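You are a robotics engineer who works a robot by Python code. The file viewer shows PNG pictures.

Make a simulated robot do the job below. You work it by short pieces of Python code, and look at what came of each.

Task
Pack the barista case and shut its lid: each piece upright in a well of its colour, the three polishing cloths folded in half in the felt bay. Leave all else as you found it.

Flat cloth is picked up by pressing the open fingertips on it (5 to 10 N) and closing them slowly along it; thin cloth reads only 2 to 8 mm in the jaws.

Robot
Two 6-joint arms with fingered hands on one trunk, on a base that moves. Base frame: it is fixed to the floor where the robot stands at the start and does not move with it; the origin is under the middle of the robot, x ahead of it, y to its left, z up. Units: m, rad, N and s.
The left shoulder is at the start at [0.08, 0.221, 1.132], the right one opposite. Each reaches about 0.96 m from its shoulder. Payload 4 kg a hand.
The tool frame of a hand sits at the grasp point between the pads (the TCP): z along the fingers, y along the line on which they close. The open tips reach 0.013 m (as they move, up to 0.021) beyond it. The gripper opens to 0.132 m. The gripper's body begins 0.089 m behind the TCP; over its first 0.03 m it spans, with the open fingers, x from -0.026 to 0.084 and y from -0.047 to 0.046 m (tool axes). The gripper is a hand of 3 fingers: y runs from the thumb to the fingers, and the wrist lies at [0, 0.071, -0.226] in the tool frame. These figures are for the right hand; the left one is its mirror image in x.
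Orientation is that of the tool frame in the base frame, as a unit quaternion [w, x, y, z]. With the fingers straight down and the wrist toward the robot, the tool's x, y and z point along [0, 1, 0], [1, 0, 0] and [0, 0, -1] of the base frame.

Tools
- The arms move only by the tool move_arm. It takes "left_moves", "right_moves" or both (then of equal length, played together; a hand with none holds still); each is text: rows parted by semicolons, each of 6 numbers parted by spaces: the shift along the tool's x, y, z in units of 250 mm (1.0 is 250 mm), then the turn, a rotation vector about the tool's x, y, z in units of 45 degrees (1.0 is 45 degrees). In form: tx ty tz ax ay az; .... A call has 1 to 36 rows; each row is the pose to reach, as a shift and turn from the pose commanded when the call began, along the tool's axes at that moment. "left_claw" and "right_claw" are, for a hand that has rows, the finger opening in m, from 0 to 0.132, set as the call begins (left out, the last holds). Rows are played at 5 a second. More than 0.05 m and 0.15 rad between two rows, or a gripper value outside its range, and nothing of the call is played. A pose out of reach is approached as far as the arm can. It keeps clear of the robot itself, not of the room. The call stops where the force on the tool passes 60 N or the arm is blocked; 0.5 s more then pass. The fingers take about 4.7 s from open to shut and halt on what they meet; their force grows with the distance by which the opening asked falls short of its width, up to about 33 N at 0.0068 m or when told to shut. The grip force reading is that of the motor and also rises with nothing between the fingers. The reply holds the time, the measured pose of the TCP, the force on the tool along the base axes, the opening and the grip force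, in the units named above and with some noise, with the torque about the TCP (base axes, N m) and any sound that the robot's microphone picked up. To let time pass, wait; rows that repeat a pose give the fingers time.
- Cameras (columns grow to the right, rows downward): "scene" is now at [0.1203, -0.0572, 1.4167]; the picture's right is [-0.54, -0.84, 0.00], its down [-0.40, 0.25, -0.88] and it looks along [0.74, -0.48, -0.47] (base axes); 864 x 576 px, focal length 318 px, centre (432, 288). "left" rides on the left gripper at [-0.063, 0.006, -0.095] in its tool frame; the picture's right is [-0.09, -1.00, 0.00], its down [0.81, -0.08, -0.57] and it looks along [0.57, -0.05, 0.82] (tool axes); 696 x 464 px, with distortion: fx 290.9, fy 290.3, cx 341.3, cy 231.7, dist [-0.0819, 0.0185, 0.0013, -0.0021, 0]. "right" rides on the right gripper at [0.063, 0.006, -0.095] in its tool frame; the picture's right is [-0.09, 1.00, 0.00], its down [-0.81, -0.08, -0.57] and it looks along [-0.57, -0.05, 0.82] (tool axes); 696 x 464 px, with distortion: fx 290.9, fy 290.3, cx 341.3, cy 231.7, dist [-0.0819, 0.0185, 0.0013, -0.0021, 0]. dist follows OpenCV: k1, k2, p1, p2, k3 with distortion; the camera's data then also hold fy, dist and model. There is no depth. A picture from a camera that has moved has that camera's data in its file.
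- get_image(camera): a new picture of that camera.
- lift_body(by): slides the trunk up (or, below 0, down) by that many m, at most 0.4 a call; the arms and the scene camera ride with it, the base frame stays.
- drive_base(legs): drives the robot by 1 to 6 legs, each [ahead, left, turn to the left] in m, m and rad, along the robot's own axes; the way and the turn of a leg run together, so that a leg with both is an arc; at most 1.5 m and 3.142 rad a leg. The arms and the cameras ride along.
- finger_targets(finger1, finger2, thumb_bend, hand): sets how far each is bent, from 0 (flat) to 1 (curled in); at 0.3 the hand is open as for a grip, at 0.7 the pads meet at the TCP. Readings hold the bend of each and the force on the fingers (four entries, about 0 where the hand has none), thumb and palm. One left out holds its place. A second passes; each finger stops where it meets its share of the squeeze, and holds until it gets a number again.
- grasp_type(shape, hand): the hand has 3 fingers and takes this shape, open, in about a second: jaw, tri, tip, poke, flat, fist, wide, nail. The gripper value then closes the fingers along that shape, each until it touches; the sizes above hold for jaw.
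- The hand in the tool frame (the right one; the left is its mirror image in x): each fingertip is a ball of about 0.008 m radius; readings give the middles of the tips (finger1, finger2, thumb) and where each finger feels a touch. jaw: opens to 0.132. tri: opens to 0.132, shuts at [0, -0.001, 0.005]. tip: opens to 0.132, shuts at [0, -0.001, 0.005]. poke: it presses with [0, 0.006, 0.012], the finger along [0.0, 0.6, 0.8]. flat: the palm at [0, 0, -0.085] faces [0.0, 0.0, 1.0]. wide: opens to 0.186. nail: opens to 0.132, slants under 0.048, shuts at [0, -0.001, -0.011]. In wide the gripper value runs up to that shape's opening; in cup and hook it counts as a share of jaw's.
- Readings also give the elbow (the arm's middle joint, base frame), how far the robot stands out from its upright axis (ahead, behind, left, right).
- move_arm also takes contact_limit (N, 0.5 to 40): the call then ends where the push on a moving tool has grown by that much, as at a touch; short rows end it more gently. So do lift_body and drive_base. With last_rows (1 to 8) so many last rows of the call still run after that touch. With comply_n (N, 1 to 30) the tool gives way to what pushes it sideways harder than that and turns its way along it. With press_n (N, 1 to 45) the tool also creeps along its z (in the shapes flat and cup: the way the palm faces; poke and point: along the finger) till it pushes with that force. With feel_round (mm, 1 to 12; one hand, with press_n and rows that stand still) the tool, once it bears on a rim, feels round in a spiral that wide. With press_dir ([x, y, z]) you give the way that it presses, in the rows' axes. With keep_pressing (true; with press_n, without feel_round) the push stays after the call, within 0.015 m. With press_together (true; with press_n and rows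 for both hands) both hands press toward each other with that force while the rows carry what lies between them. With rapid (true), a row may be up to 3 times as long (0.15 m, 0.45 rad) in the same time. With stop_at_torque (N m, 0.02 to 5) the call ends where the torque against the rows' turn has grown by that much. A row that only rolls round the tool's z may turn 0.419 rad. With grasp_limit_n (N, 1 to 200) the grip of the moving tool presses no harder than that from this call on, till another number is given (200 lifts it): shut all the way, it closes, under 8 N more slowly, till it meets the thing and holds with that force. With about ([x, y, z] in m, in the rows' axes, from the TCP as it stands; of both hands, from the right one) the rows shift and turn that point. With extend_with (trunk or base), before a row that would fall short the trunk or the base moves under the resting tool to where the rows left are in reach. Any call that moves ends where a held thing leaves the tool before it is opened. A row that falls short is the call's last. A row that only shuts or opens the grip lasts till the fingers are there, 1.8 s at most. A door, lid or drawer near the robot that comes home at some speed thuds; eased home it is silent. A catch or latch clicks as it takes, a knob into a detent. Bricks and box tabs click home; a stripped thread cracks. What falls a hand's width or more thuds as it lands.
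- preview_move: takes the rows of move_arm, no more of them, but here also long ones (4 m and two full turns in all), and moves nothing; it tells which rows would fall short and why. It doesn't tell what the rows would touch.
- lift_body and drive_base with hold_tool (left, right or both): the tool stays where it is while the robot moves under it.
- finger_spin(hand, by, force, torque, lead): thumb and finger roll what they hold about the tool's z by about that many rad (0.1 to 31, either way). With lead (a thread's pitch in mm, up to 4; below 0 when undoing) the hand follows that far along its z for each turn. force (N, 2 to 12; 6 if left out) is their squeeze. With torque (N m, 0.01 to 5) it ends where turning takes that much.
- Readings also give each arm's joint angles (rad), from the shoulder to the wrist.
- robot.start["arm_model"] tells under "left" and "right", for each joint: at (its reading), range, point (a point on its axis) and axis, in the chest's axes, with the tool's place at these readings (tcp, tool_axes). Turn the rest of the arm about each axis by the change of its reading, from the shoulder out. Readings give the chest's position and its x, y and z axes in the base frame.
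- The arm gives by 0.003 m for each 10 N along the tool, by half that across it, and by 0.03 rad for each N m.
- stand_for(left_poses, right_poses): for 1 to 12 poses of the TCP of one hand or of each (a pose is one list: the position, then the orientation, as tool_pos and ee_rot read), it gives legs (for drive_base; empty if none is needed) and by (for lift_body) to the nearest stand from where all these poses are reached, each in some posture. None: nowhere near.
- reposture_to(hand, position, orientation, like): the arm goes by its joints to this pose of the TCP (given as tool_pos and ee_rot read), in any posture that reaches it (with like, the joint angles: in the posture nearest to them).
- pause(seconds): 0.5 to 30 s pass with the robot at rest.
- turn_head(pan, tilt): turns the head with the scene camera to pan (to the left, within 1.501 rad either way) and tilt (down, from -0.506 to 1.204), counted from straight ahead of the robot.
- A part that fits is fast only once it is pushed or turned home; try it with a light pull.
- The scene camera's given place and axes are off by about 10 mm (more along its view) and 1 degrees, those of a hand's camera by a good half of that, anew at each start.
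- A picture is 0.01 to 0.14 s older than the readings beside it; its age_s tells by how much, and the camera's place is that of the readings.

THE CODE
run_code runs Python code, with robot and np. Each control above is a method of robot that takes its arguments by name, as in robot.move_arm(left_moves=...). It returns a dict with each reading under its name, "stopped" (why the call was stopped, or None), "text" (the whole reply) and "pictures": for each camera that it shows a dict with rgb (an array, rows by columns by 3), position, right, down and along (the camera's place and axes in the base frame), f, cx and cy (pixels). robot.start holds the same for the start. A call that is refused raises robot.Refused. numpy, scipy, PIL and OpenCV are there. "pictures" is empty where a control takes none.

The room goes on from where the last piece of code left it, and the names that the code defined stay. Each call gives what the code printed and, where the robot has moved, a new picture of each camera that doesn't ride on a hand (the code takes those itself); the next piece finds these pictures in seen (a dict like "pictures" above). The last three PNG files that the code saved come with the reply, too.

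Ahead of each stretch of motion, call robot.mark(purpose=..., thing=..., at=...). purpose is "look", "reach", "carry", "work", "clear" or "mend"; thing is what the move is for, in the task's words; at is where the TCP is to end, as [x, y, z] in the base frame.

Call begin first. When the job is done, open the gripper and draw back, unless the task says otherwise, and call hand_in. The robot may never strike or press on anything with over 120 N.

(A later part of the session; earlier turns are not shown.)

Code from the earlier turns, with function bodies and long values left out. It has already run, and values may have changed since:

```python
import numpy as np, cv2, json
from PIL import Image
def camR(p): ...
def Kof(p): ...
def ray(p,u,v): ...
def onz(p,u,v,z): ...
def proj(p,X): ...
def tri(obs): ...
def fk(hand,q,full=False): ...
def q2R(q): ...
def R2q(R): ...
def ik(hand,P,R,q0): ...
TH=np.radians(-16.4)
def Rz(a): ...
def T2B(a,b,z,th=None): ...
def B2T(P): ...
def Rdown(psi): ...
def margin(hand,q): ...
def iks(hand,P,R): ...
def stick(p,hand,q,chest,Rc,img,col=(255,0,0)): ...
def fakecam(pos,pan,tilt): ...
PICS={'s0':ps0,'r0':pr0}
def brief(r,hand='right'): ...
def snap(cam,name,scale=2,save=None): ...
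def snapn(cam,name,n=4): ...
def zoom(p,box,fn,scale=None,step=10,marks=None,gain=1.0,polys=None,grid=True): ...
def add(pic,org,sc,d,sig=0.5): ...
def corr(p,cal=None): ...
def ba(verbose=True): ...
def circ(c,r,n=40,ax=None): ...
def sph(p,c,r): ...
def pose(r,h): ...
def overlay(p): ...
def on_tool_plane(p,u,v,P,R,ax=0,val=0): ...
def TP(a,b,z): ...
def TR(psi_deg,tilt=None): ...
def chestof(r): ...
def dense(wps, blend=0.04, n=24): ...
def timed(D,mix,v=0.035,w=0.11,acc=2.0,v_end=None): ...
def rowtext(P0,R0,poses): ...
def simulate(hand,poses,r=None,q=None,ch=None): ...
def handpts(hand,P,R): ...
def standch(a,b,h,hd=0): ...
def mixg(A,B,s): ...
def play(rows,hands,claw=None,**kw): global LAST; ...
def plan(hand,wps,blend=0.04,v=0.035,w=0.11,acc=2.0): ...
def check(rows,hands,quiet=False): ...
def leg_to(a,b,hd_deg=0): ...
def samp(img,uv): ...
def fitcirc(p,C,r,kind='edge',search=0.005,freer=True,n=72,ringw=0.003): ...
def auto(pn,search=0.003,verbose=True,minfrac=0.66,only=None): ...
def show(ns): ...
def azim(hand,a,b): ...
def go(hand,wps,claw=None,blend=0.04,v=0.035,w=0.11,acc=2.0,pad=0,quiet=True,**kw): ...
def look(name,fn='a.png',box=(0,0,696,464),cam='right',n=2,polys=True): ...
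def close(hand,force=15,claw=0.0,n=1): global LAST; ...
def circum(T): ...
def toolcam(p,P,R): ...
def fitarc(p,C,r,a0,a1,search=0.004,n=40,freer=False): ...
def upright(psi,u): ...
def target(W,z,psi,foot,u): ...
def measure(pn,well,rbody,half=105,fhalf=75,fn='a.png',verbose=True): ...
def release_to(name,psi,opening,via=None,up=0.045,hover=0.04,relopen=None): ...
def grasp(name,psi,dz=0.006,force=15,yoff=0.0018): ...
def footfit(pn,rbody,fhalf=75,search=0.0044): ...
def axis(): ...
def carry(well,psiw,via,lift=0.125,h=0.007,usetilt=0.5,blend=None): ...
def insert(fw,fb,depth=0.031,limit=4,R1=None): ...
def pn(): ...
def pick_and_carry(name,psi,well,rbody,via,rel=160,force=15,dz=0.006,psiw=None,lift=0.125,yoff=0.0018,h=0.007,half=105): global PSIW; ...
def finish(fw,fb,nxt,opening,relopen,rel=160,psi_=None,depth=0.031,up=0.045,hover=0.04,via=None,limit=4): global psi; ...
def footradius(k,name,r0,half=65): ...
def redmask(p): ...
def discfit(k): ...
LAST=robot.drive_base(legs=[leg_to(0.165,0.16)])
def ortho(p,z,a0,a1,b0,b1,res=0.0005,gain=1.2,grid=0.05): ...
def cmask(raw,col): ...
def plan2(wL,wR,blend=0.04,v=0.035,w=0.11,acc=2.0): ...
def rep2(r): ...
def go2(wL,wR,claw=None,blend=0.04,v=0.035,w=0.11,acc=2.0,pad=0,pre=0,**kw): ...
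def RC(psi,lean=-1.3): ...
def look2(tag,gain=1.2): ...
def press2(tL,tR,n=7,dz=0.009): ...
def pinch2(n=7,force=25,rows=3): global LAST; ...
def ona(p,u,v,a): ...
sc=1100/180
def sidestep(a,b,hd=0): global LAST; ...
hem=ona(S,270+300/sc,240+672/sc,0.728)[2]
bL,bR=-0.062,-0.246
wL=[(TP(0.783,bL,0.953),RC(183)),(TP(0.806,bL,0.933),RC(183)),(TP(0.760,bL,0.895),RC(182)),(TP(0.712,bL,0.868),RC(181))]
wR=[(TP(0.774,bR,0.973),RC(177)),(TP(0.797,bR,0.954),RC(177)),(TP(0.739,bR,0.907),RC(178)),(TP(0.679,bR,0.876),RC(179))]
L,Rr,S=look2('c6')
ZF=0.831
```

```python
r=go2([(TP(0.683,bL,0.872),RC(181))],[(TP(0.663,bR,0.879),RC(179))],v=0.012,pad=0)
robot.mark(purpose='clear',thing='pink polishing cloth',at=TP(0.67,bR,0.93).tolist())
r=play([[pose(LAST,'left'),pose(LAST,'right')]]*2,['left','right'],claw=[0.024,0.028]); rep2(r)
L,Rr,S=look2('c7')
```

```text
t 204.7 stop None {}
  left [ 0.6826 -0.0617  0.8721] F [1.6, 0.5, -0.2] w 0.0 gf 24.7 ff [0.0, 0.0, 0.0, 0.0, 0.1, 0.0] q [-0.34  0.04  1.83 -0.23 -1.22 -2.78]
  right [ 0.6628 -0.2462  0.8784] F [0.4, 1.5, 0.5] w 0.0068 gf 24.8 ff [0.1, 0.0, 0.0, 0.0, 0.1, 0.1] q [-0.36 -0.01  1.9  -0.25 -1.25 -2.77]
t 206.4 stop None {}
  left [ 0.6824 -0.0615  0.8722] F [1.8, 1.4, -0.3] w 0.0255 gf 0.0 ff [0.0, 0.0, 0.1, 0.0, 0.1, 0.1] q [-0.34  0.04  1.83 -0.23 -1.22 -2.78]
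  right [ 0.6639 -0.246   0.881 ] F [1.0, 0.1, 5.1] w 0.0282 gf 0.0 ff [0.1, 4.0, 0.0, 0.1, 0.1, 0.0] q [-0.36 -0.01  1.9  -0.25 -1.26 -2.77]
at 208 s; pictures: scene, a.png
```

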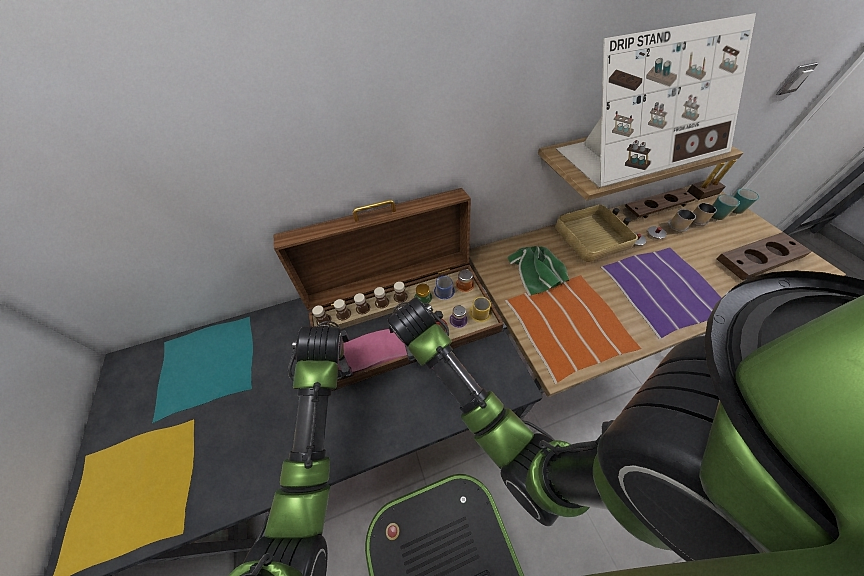

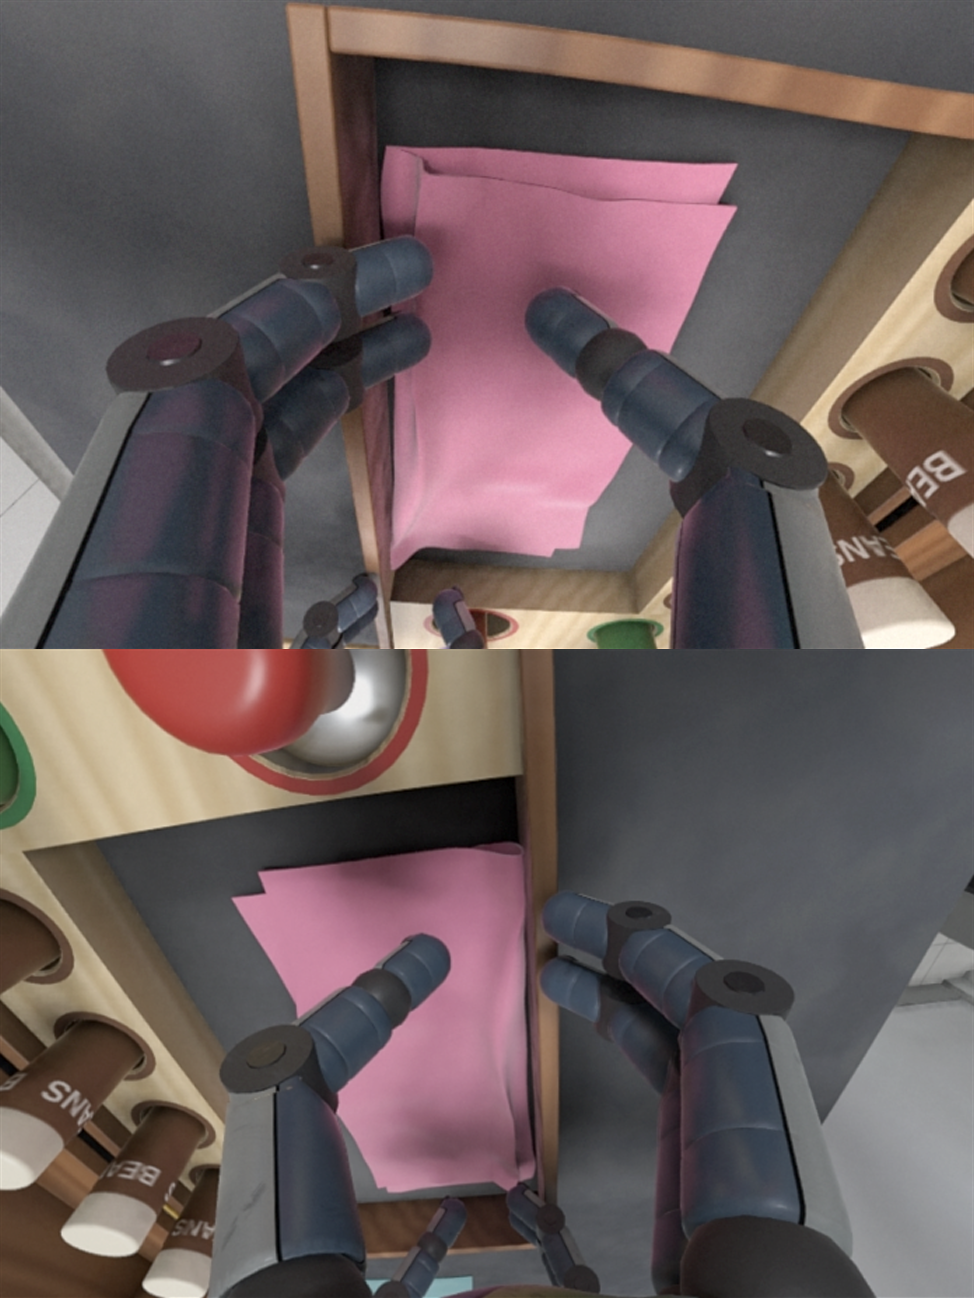

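```python
PL,RL=pose(LAST,'left'); PR,RR=pose(LAST,'right')
robot.mark(purpose='reach',thing='teal polishing cloth',at=TP(0.845,0.212,0.834).tolist())
r=go2([(PL+[0,0,0.06],RL),(TP(0.76,0.03,0.965),RC(194))],[(PR+[0,0,0.06],RR),(TP(0.76,-0.153,0.965),RC(179))],blend=0.03,v=0.035)
L,Rr,S=look2('c8')
im,_,_,_=ortho(Rr,0.832,0.62,0.86,-0.33,0.03,res=0.0004); im2,_,_,_=ortho(L,0.832,0.62,0.86,-0.33,0.03,res=0.0004)
Image.fromarray(np.vstack([im,im2])).save('b.png')
```

```text
t 210.4 stop None {}
  left [0.76   0.0304 0.9655] F [0.8, 1.3, 0.3] w 0.0255 gf 0.1 ff [0.1, 0.0, 0.0, 0.1, 0.1, 0.0] q [-0.12  0.26  1.83 -0.22 -1.44 -2.82]
  right [ 0.7581 -0.1528  0.963 ] F [0.2, 0.1, -0.1] w 0.0265 gf 0.0 ff [0.0, 0.0, 0.1, 0.1, 0.1, 0.0] q [-0.46  0.37  1.66 -0.3  -1.41 -2.7 ]
at 210 s; pictures: scene, a.png, b.png
```

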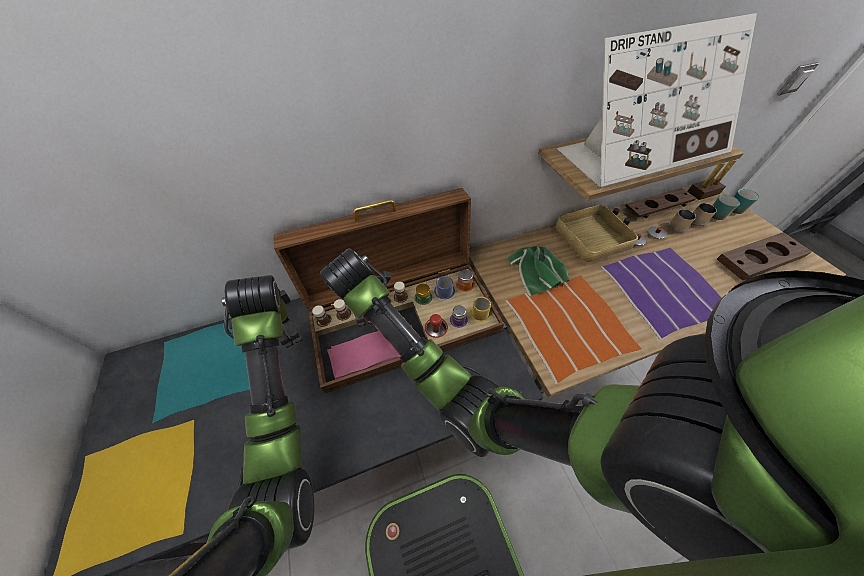

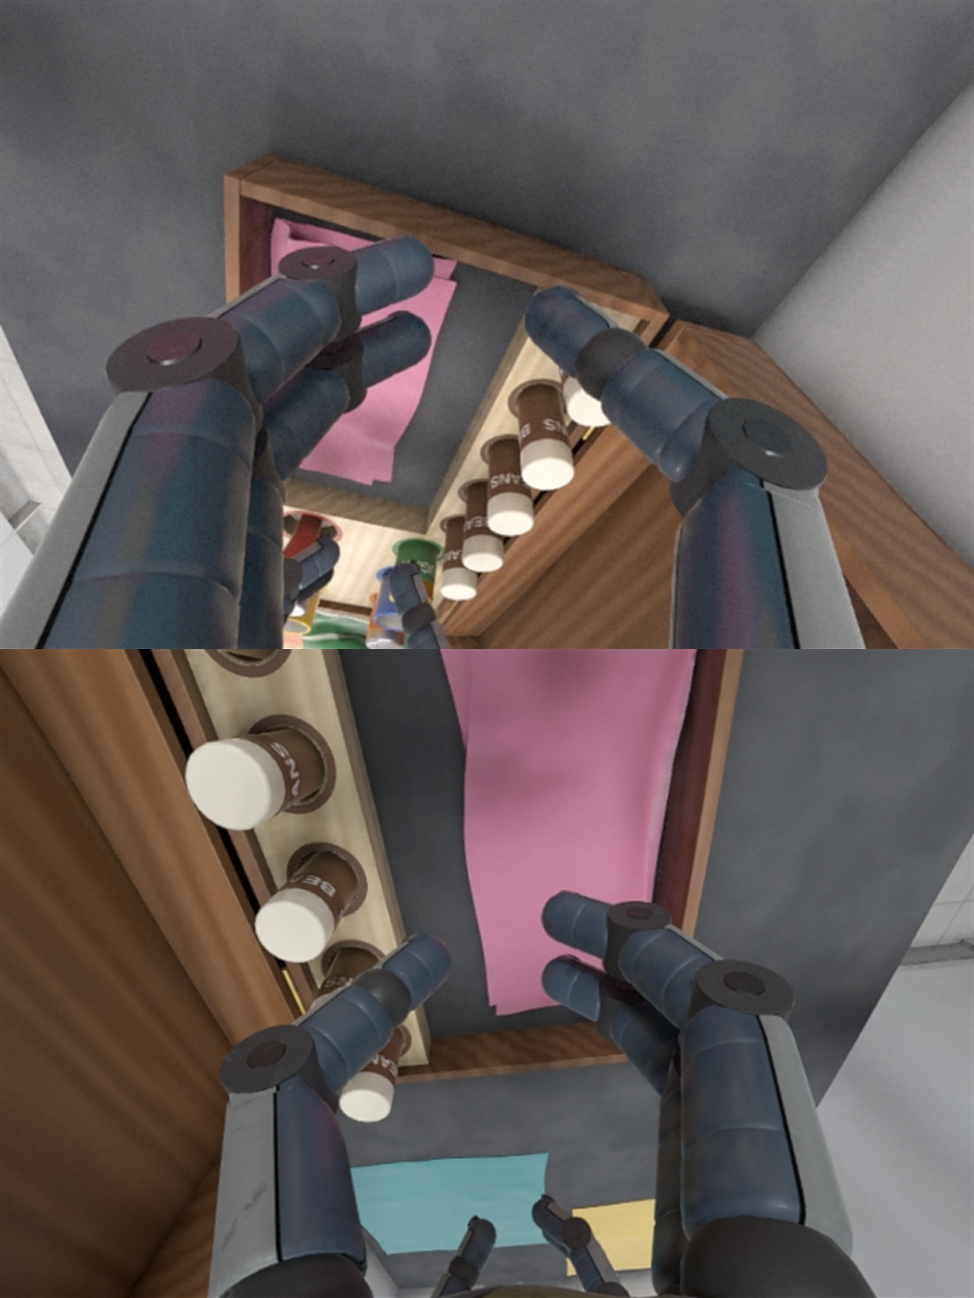

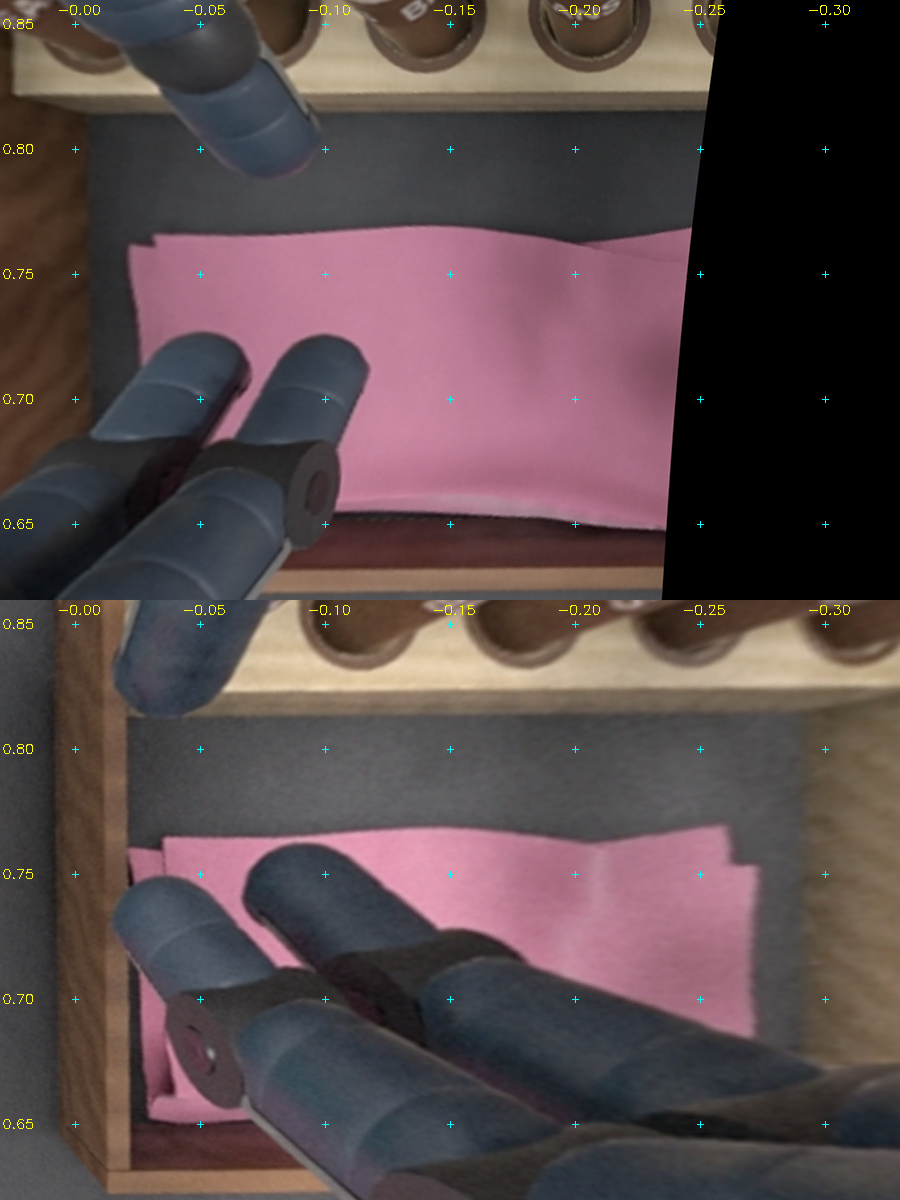

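```python
sidestep(0.175,0.205)
gL,gR=TP(0.8425,0.396,0.846),TP(0.8445,0.212,0.846)
pL=azim('left',0.8425,0.396)+190; print(pL,azim('right',0.8445,0.212))
r=go2([(gL+[0,0,0.045],RC(pL)),(gL,RC(pL))],[(gR+[0,0,0.045],RC(180.5)),(gR,RC(180.5))],claw=[0.05,0.05],blend=0.03,v=0.035)
L,Rr,S=look2('t1')
def corners(p,col,z=0.8217,box=(0.42,1.0,-0.04,0.6)):
    im,raw,A,B=ortho(p,z,*box); m=cmask(raw,col); m=cv2.morphologyEx(m.astype(np.uint8),cv2.MORPH_OPEN,np.ones((3,3)))>0
    a,b=A[m],B[m]; out={}
    for n,(sa,sb) in dict(FL=(-1,1),BL=(1,1),FR=(-1,-1),BR=(1,-1)).items():
        i=(sa*a+sb*b).argmax(); out[n]=np.array([a[i],b[i]])
    return out
cL=corners(L,'teal'); cR=corners(Rr,'teal'); print(cL,cR); print((cL['FL']+cL['BL'])/2,(cR['FR']+cR['BR'])/2)
```

```text
base [0.1775 0.2067 1.4117] [0.2278, 0.1452, -0.285] [0.66, 0.29, 0.3, 0.32]
t 213.3 stop None {}
  left [0.7659 0.3906 0.9648] F [1.0, 1.1, 0.4] w 0.0255 gf 0.0 ff [0.0, 0.1, 0.0, 0.0, 0.0, 0.1] q [-0.12  0.26  1.83 -0.22 -1.44 -2.82]
  right [0.7648 0.2073 0.9628] F [0.1, 0.2, 1.3] w 0.0265 gf 0.1 ff [0.1, 0.1, 0.0, 0.0, 0.0, 0.0] q [-0.46  0.37  1.66 -0.3  -1.41 -2.7 ]
186.87573881773085 21.01740180686189
t 215.1 stop None {}
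  left [0.8429 0.3957 0.8458] F [1.3, 1.2, 0.7] w 0.0503 gf 0.1 ff [0.0, 0.0, 0.1, 0.0, 0.0, 0.1] q [-0.08  0.39  1.27 -0.15 -1.   -2.91]
  right [0.8445 0.2112 0.8461] F [-0.4, 1.0, 0.8] w 0.0493 gf 0.1 ff [0.1, 0.0, 0.0, 0.0, 0.0, 0.0] q [-0.4   0.54  1.04 -0.3  -0.96 -2.64]
{'FL': array([0.7155, 0.4245]), 'BL': array([0.959 , 0.4275]), 'FR': array([ 0.6685, -0.0395]), 'BR': array([0.896 , 0.1395])} {'FL': array([0.7855, 0.6   ]), 'BL': array([0.917, 0.596]), 'FR': array([0.7225, 0.1865]), 'BR': array([0.965, 0.191])}
[0.8373 0.426 ] [0.8438 0.1888]
at 215 s; pictures: scene, a.png
```

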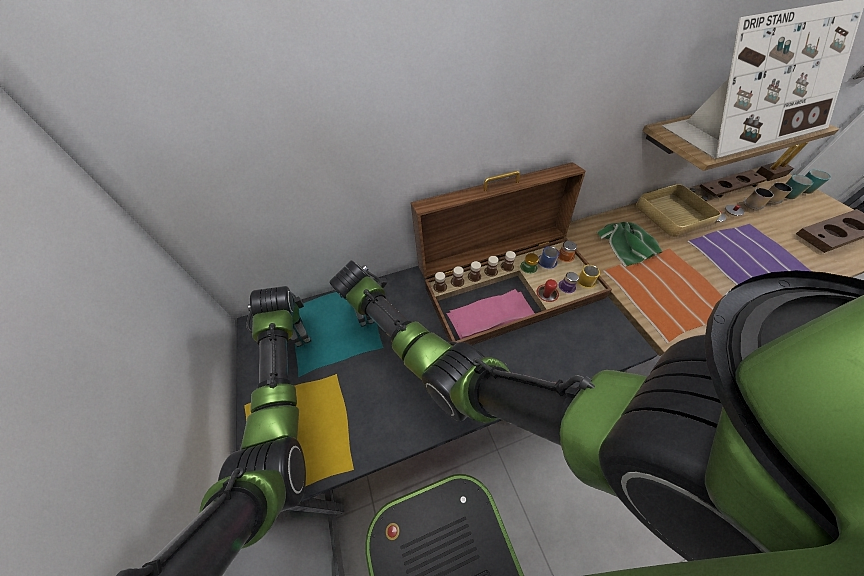

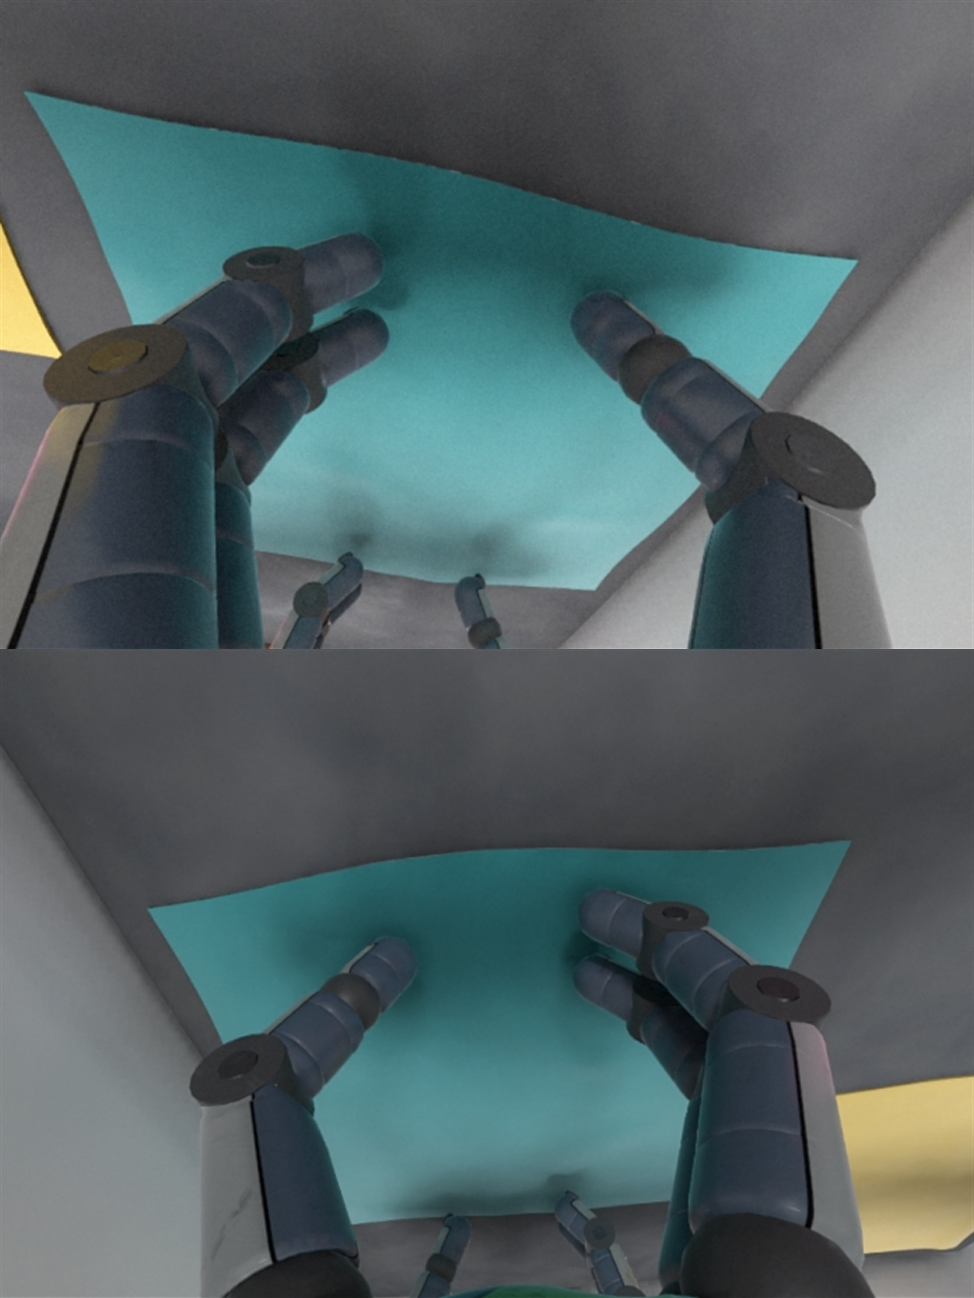

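```python
robot.mark(purpose='work',thing='teal polishing cloth (pinch up along its middle)',at=TP(0.845,0.212,0.834).tolist())
r=press2(TP(0.841,0.3955,0.838),TP(0.845,0.212,0.838))
r=pinch2()
L,Rr,S=look2('t2')
```

```text
t 216.7 stop None {}
  left [0.8414 0.3949 0.8352] F [1.6, 2.2, 8.1] w 0.0496 gf 0.0 ff [0.1, 0.0, 0.1, 0.1, 0.0, 0.0] q [-0.08  0.39  1.25 -0.15 -0.96 -2.9 ]
  right [0.8446 0.2122 0.8369] F [-1.5, -0.3, 4.1] w 0.0493 gf 0.0 ff [0.0, 0.0, 0.1, 0.0, 3.5, 0.1] q [-0.41  0.55  1.   -0.32 -0.93 -2.63]
t 220.7 stop None {}
  left [0.8401 0.3948 0.8321] F [-0.5, 1.7, 8.4] w 0.0078 gf 24.5 ff [0.0, 0.0, 0.0, 0.1, 0.0, 0.0] q [-0.08  0.39  1.24 -0.15 -0.96 -2.9 ]
  right [0.8446 0.2125 0.8343] F [-0.7, 0.5, 7.0] w 0.0088 gf 25.4 ff [0.0, 0.0, 0.1, 0.1, 0.1, 0.1] q [-0.4   0.55  0.99 -0.31 -0.92 -2.63]
[[-0.012, -0.0071, 0.0021], [0.0113, -0.006, 0.0025], [-0.0003, -0.0173, 0.0003]] [[0.0117, 0.0005, 0.0012], [-0.0117, -0.0034, 0.0027], [-0.0001, -0.0136, 0.0016]]
at 221 s; pictures: scene, a.png
```

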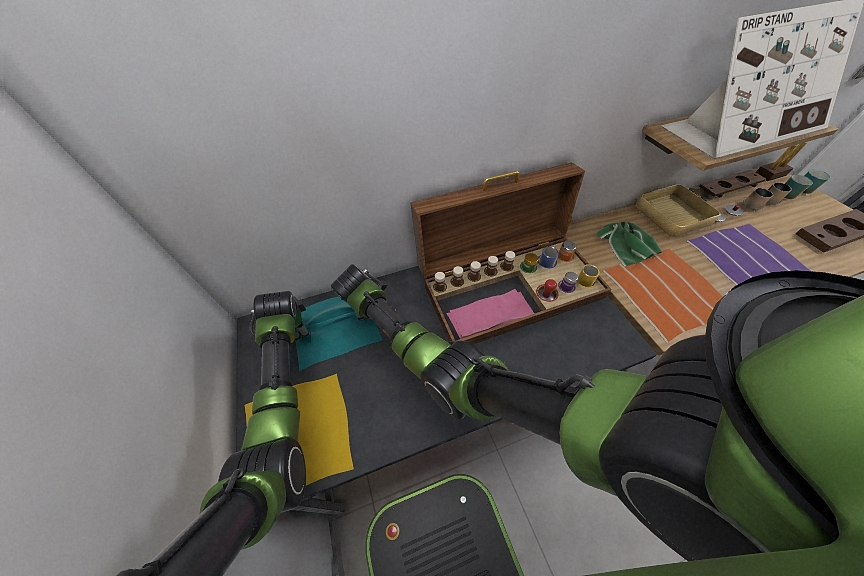

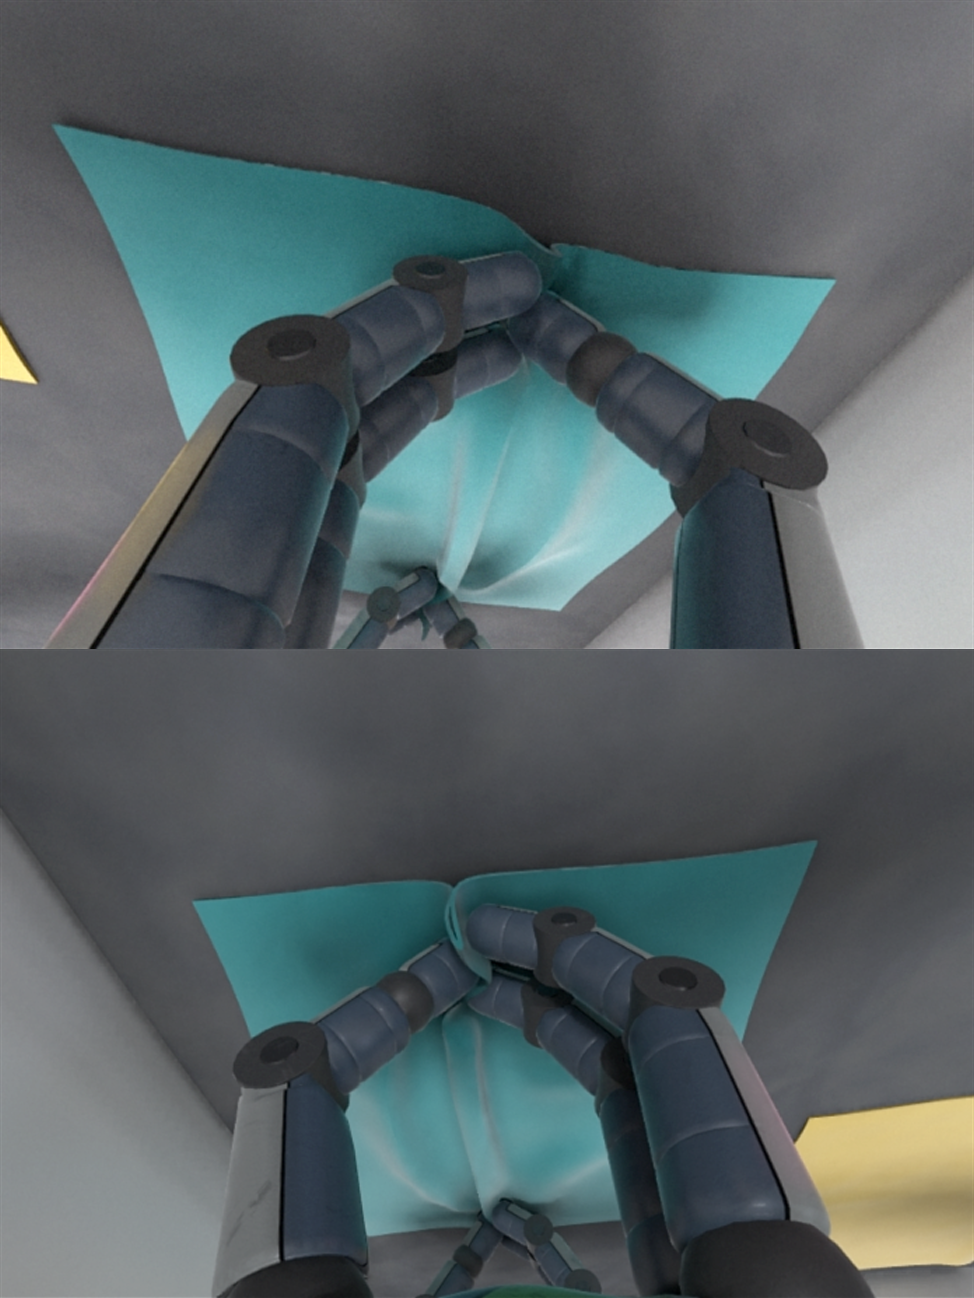

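```python
def pinchpt(h):
    P,R=pose(LAST,h); t=np.array(LAST[h+'_fingertips']); c=(t[:2].mean(0)+t[2])/2; return P+R@c,c
def flaps(col):
    cL=corners(L,col); cR=corners(Rr,col); pl=B2T(pinchpt('left')[0]); pr=B2T(pinchpt('right')[0])
    print('left pinch',pl,'corners',cL['FL'],cL['BL'],'near',round(pl[0]-cL['FL'][0],4),'far',round(cL['BL'][0]-pl[0],4))
    print('right pinch',pr,'corners',cR['FR'],cR['BR'],'near',round(pr[0]-cR['FR'][0],4),'far',round(cR['BR'][0]-pr[0],4))
flaps('teal')
Lp,Rp=corr(PICS['lc2']),corr(PICS['rc2'])
print('pink for comparison',B2T(onz(Lp,101/1.4,127/1.4,.8217)),B2T(onz(Lp,830/1.4,205/1.4,.8217)),'pinch .573;',B2T(onz(Rp,835/1.4,229/1.4,.8217)),B2T(onz(Rp,167/1.4,290/1.4,.8217)),'pinch .578')
```

```text
left pinch [0.8519 0.3965 0.8306] corners [0.7315 0.421 ] [0.939  0.4235] near 0.1204 far 0.0871
right pinch [0.8521 0.2126 0.8324] corners [0.7455 0.183 ] [0.9375 0.1865] near 0.1066 far 0.0854
pink for comparison [0.4782 0.294  0.8217] [0.664  0.2863 0.8217] pinch .573; [0.4562 0.0564 0.8217] [0.674  0.0494 0.8217] pinch .578
at 221 s; pictures: none, as the robot has not moved
```

```python
robot.mark(purpose='mend',thing='teal polishing cloth (left pinch off the middle)',at=TP(0.833,0.395,0.834).tolist())
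print(LAST['left_ft_torque'],LAST['right_ft_torque'])
LAST=robot.move_arm(left_moves='0 0 0 0 0 0; 0 0 0 0 0 0; 0 0 0 0 0 0',left_claw=0.05,press_n=4); rep2(LAST); print(LAST['left_ft_torque'],LAST['left_fingertips'])
L,Rr,S=look2('t3'); flaps('teal')
```

```text
[-0.19, 0.1, 0.05] [-0.02, -0.12, -0.01]
t 223.2 stop None {}
  left [0.8406 0.3947 0.835 ] F [-2.5, 1.6, 12.4] w 0.0483 gf 0.1 ff [0.1, 0.0, 0.0, 0.1, 0.0, 0.0] q [-0.08  0.39  1.24 -0.15 -0.96 -2.9 ]
  right [0.8445 0.2125 0.8345] F [0.9, 0.3, 6.5] w 0.0082 gf 24.5 ff [0.1, 0.0, 0.0, 0.0, 0.0, 0.1] q [-0.4   0.55  0.98 -0.31 -0.92 -2.63]
[-0.22, 0.06, 0.02] [[-0.012, 0.033, 0.0051], [0.0121, 0.0339, 0.006], [0.0, -0.0312, 0.0037]]
left pinch [0.8394 0.3945 0.8304] corners [0.745  0.4255] [0.941  0.4225] near 0.0944 far 0.1016
right pinch [0.8518 0.2122 0.833 ] corners [0.746 0.189] [0.937 0.186] near 0.1058 far 0.0852
at 224 s; pictures: scene, a.png
```

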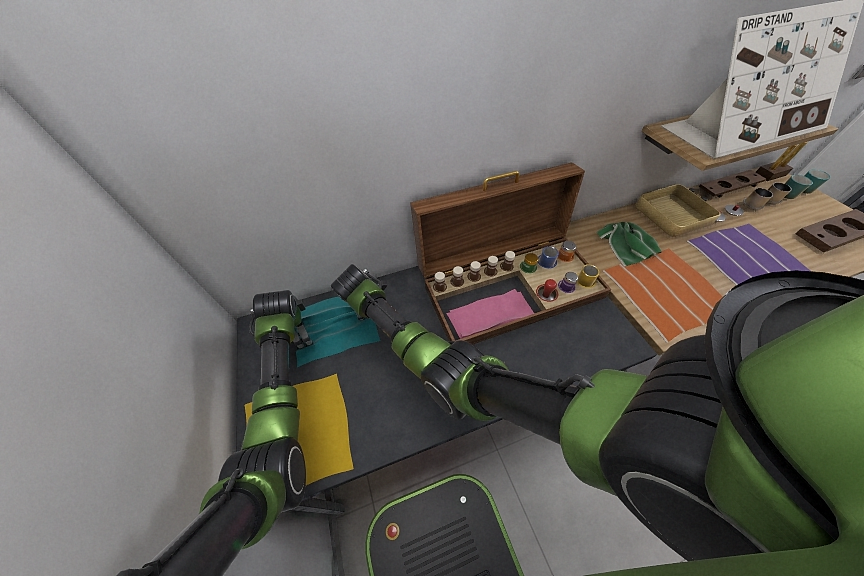

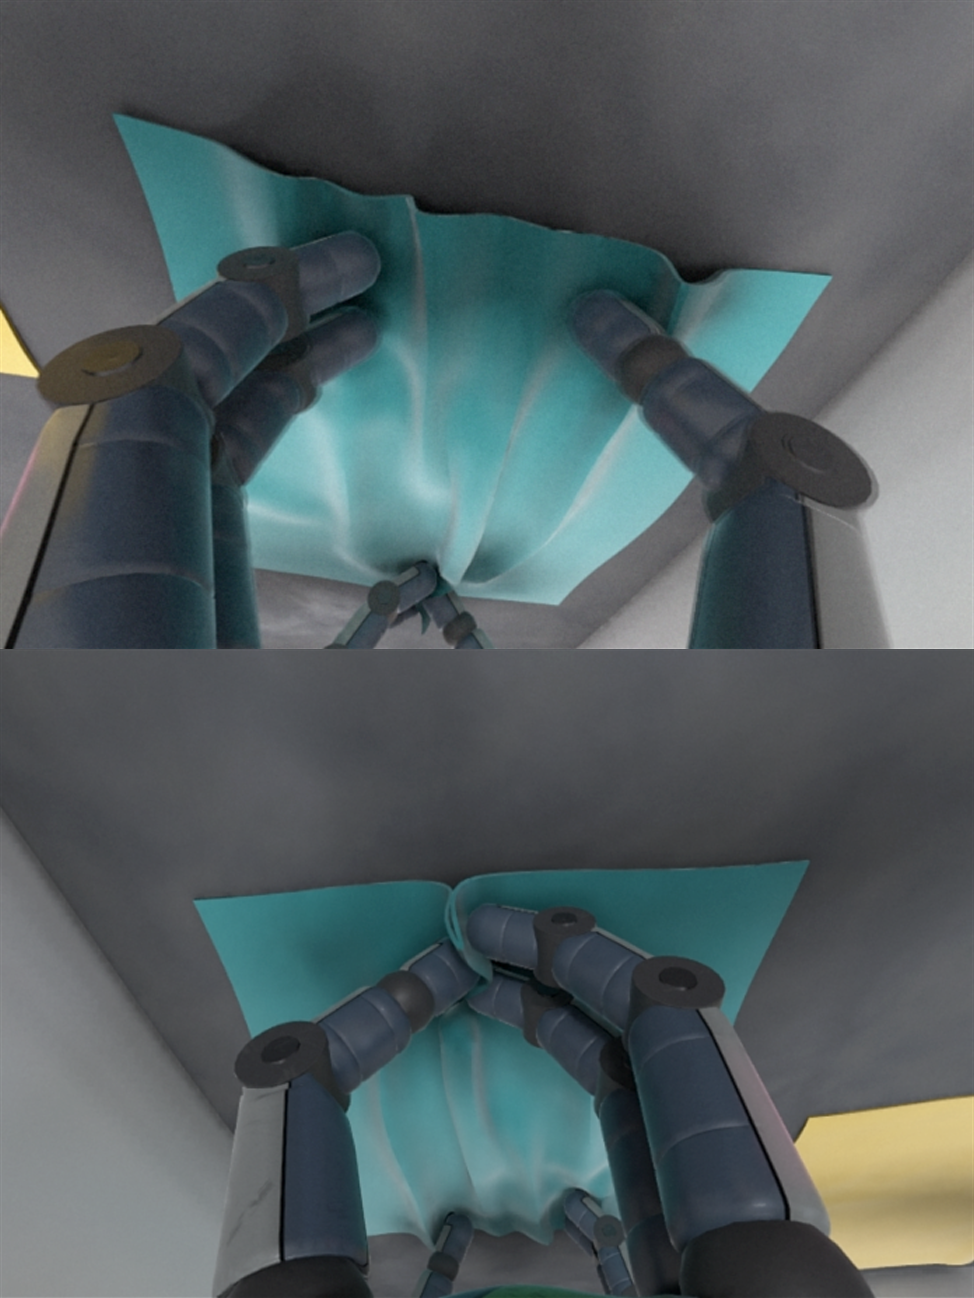

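```python
L=corr(snapn('left','lt4',3)); Rr=corr(snapn('right','rt4',2))
def edge_profile(p,col,a0,a1,z=0.8217):
    im,raw,A,B=ortho(p,z,a0,a1,0.36,0.46,res=0.0005); m=cmask(raw,col); m=cv2.morphologyEx(m.astype(np.uint8),cv2.MORPH_OPEN,np.ones((3,3)))>0
    out=[(A[i,0],B[i][m[i]].max()) for i in range(A.shape[0]) if m[i].any()]; return np.array(out)[::-1],im
e0,im0=edge_profile(corr(PICS['lt1']),'teal',0.70,0.975); e1,im1=edge_profile(L,'teal',0.70,0.975)
import matplotlib; matplotlib.use('Agg')
```

```text
Traceback (most recent call last):
  File "code61", line 7, in <module>
    import matplotlib; matplotlib.use('Agg')
    ^^^^^^^^^^^^^^^^^
ModuleNotFoundError: No module named 'matplotlib'
at 224 s; pictures: none, as the robot has not moved
```

```python
zoom(L,(60,60,620,290),'a.png',grid=False,gain=1.3,scale=2.6)
zoom(Rr,(240,330,480,464),'b.png',grid=False,gain=1.2,scale=6)
Image.fromarray(np.hstack([im0,im1])).resize((800,1100)).save('c.png')
print(e1[::12].round(4).tolist())
```

```text
[[0.745, 0.4255], [0.751, 0.425], [0.757, 0.4245], [0.763, 0.424], [0.769, 0.423], [0.775, 0.42], [0.781, 0.418], [0.787, 0.415], [0.8115, 0.3695], [0.8175, 0.417], [0.8235, 0.4145], [0.8295, 0.416], [0.8355, 0.417], [0.8415, 0.418], [0.8475, 0.418], [0.8535, 0.4175], [0.8595, 0.418], [0.8655, 0.4185], [0.8715, 0.3885], [0.8775, 0.3825], [0.8835, 0.3795], [0.8895, 0.3735], [0.8955, 0.37], [0.9015, 0.411], [0.9115, 0.419], [0.9175, 0.42], [0.9235, 0.4215], [0.9295, 0.422], [0.9355, 0.423], [0.9415, 0.4125]]
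at 224 s; pictures: a.png, b.png, c.png
```

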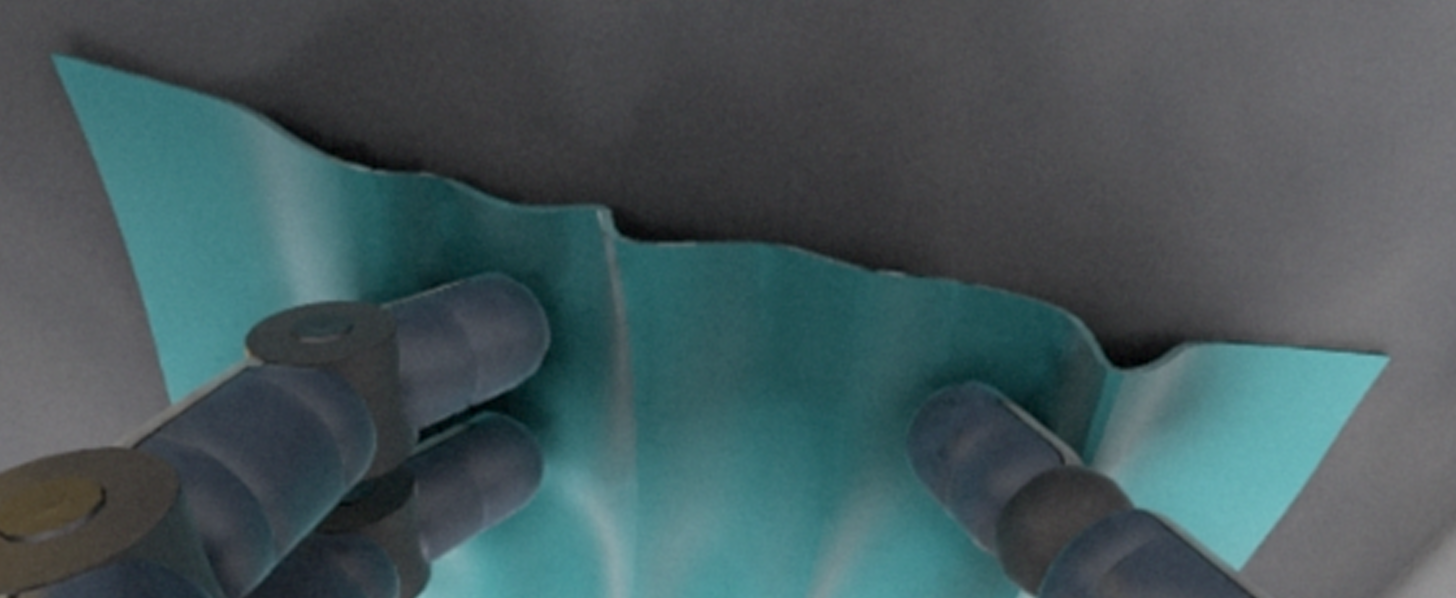

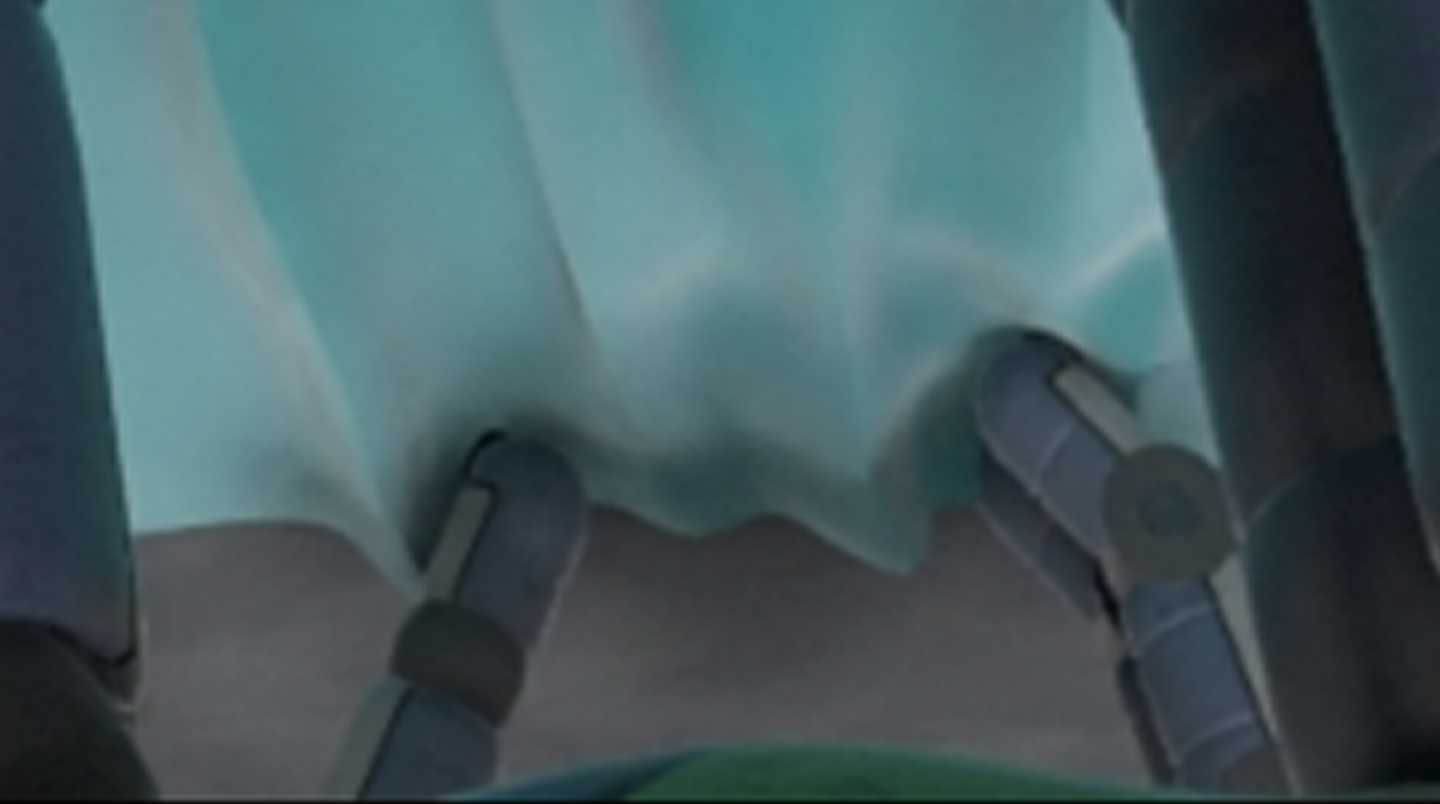

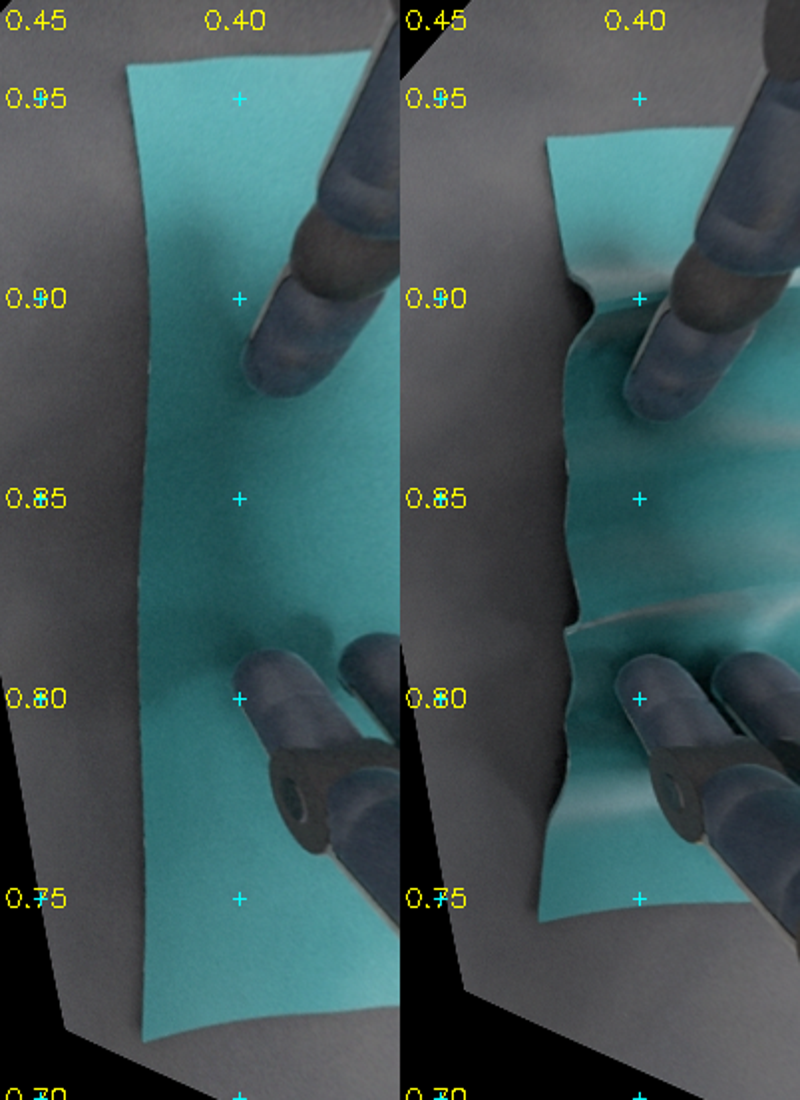

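```python
robot.mark(purpose='work',thing='teal polishing cloth (pinch up along its middle)',at=TP(0.84,0.395,0.834).tolist())
LAST=robot.move_arm(left_moves='0 0 0 0 0 0; 0 0 0 0 0 0; 0 0 0 0 0 0',left_claw=0.0,press_n=7,grasp_limit_n=25); rep2(LAST); print(LAST['left_fingertips'])
L,Rr,S=look2('t5'); flaps('teal')
```

```text
t 229.3 stop None {}
  left [0.8419 0.3948 0.8355] F [1.7, 1.2, 8.1] w 0.0496 gf 0.1 ff [0.0, 0.0, 0.1, 0.0, 0.0, 0.1] q [-0.08  0.39  1.25 -0.15 -0.96 -2.9 ]
  right [0.8447 0.2125 0.8345] F [-0.8, 0.0, 7.1] w 0.0078 gf 24.8 ff [0.0, 0.1, 0.0, 0.1, 0.0, 0.0] q [-0.4   0.55  0.99 -0.31 -0.92 -2.63]
[[-0.0124, 0.033, 0.0048], [0.0118, 0.0322, 0.0051], [-0.0004, -0.034, 0.0054]]
left pinch [0.8425 0.3952 0.8303] corners [0.7455 0.4255] [0.941  0.4225] near 0.097 far 0.0985
right pinch [0.852  0.2123 0.833 ] corners [0.746 0.189] [0.937 0.186] near 0.106 far 0.085
at 229 s; pictures: scene, a.png
```

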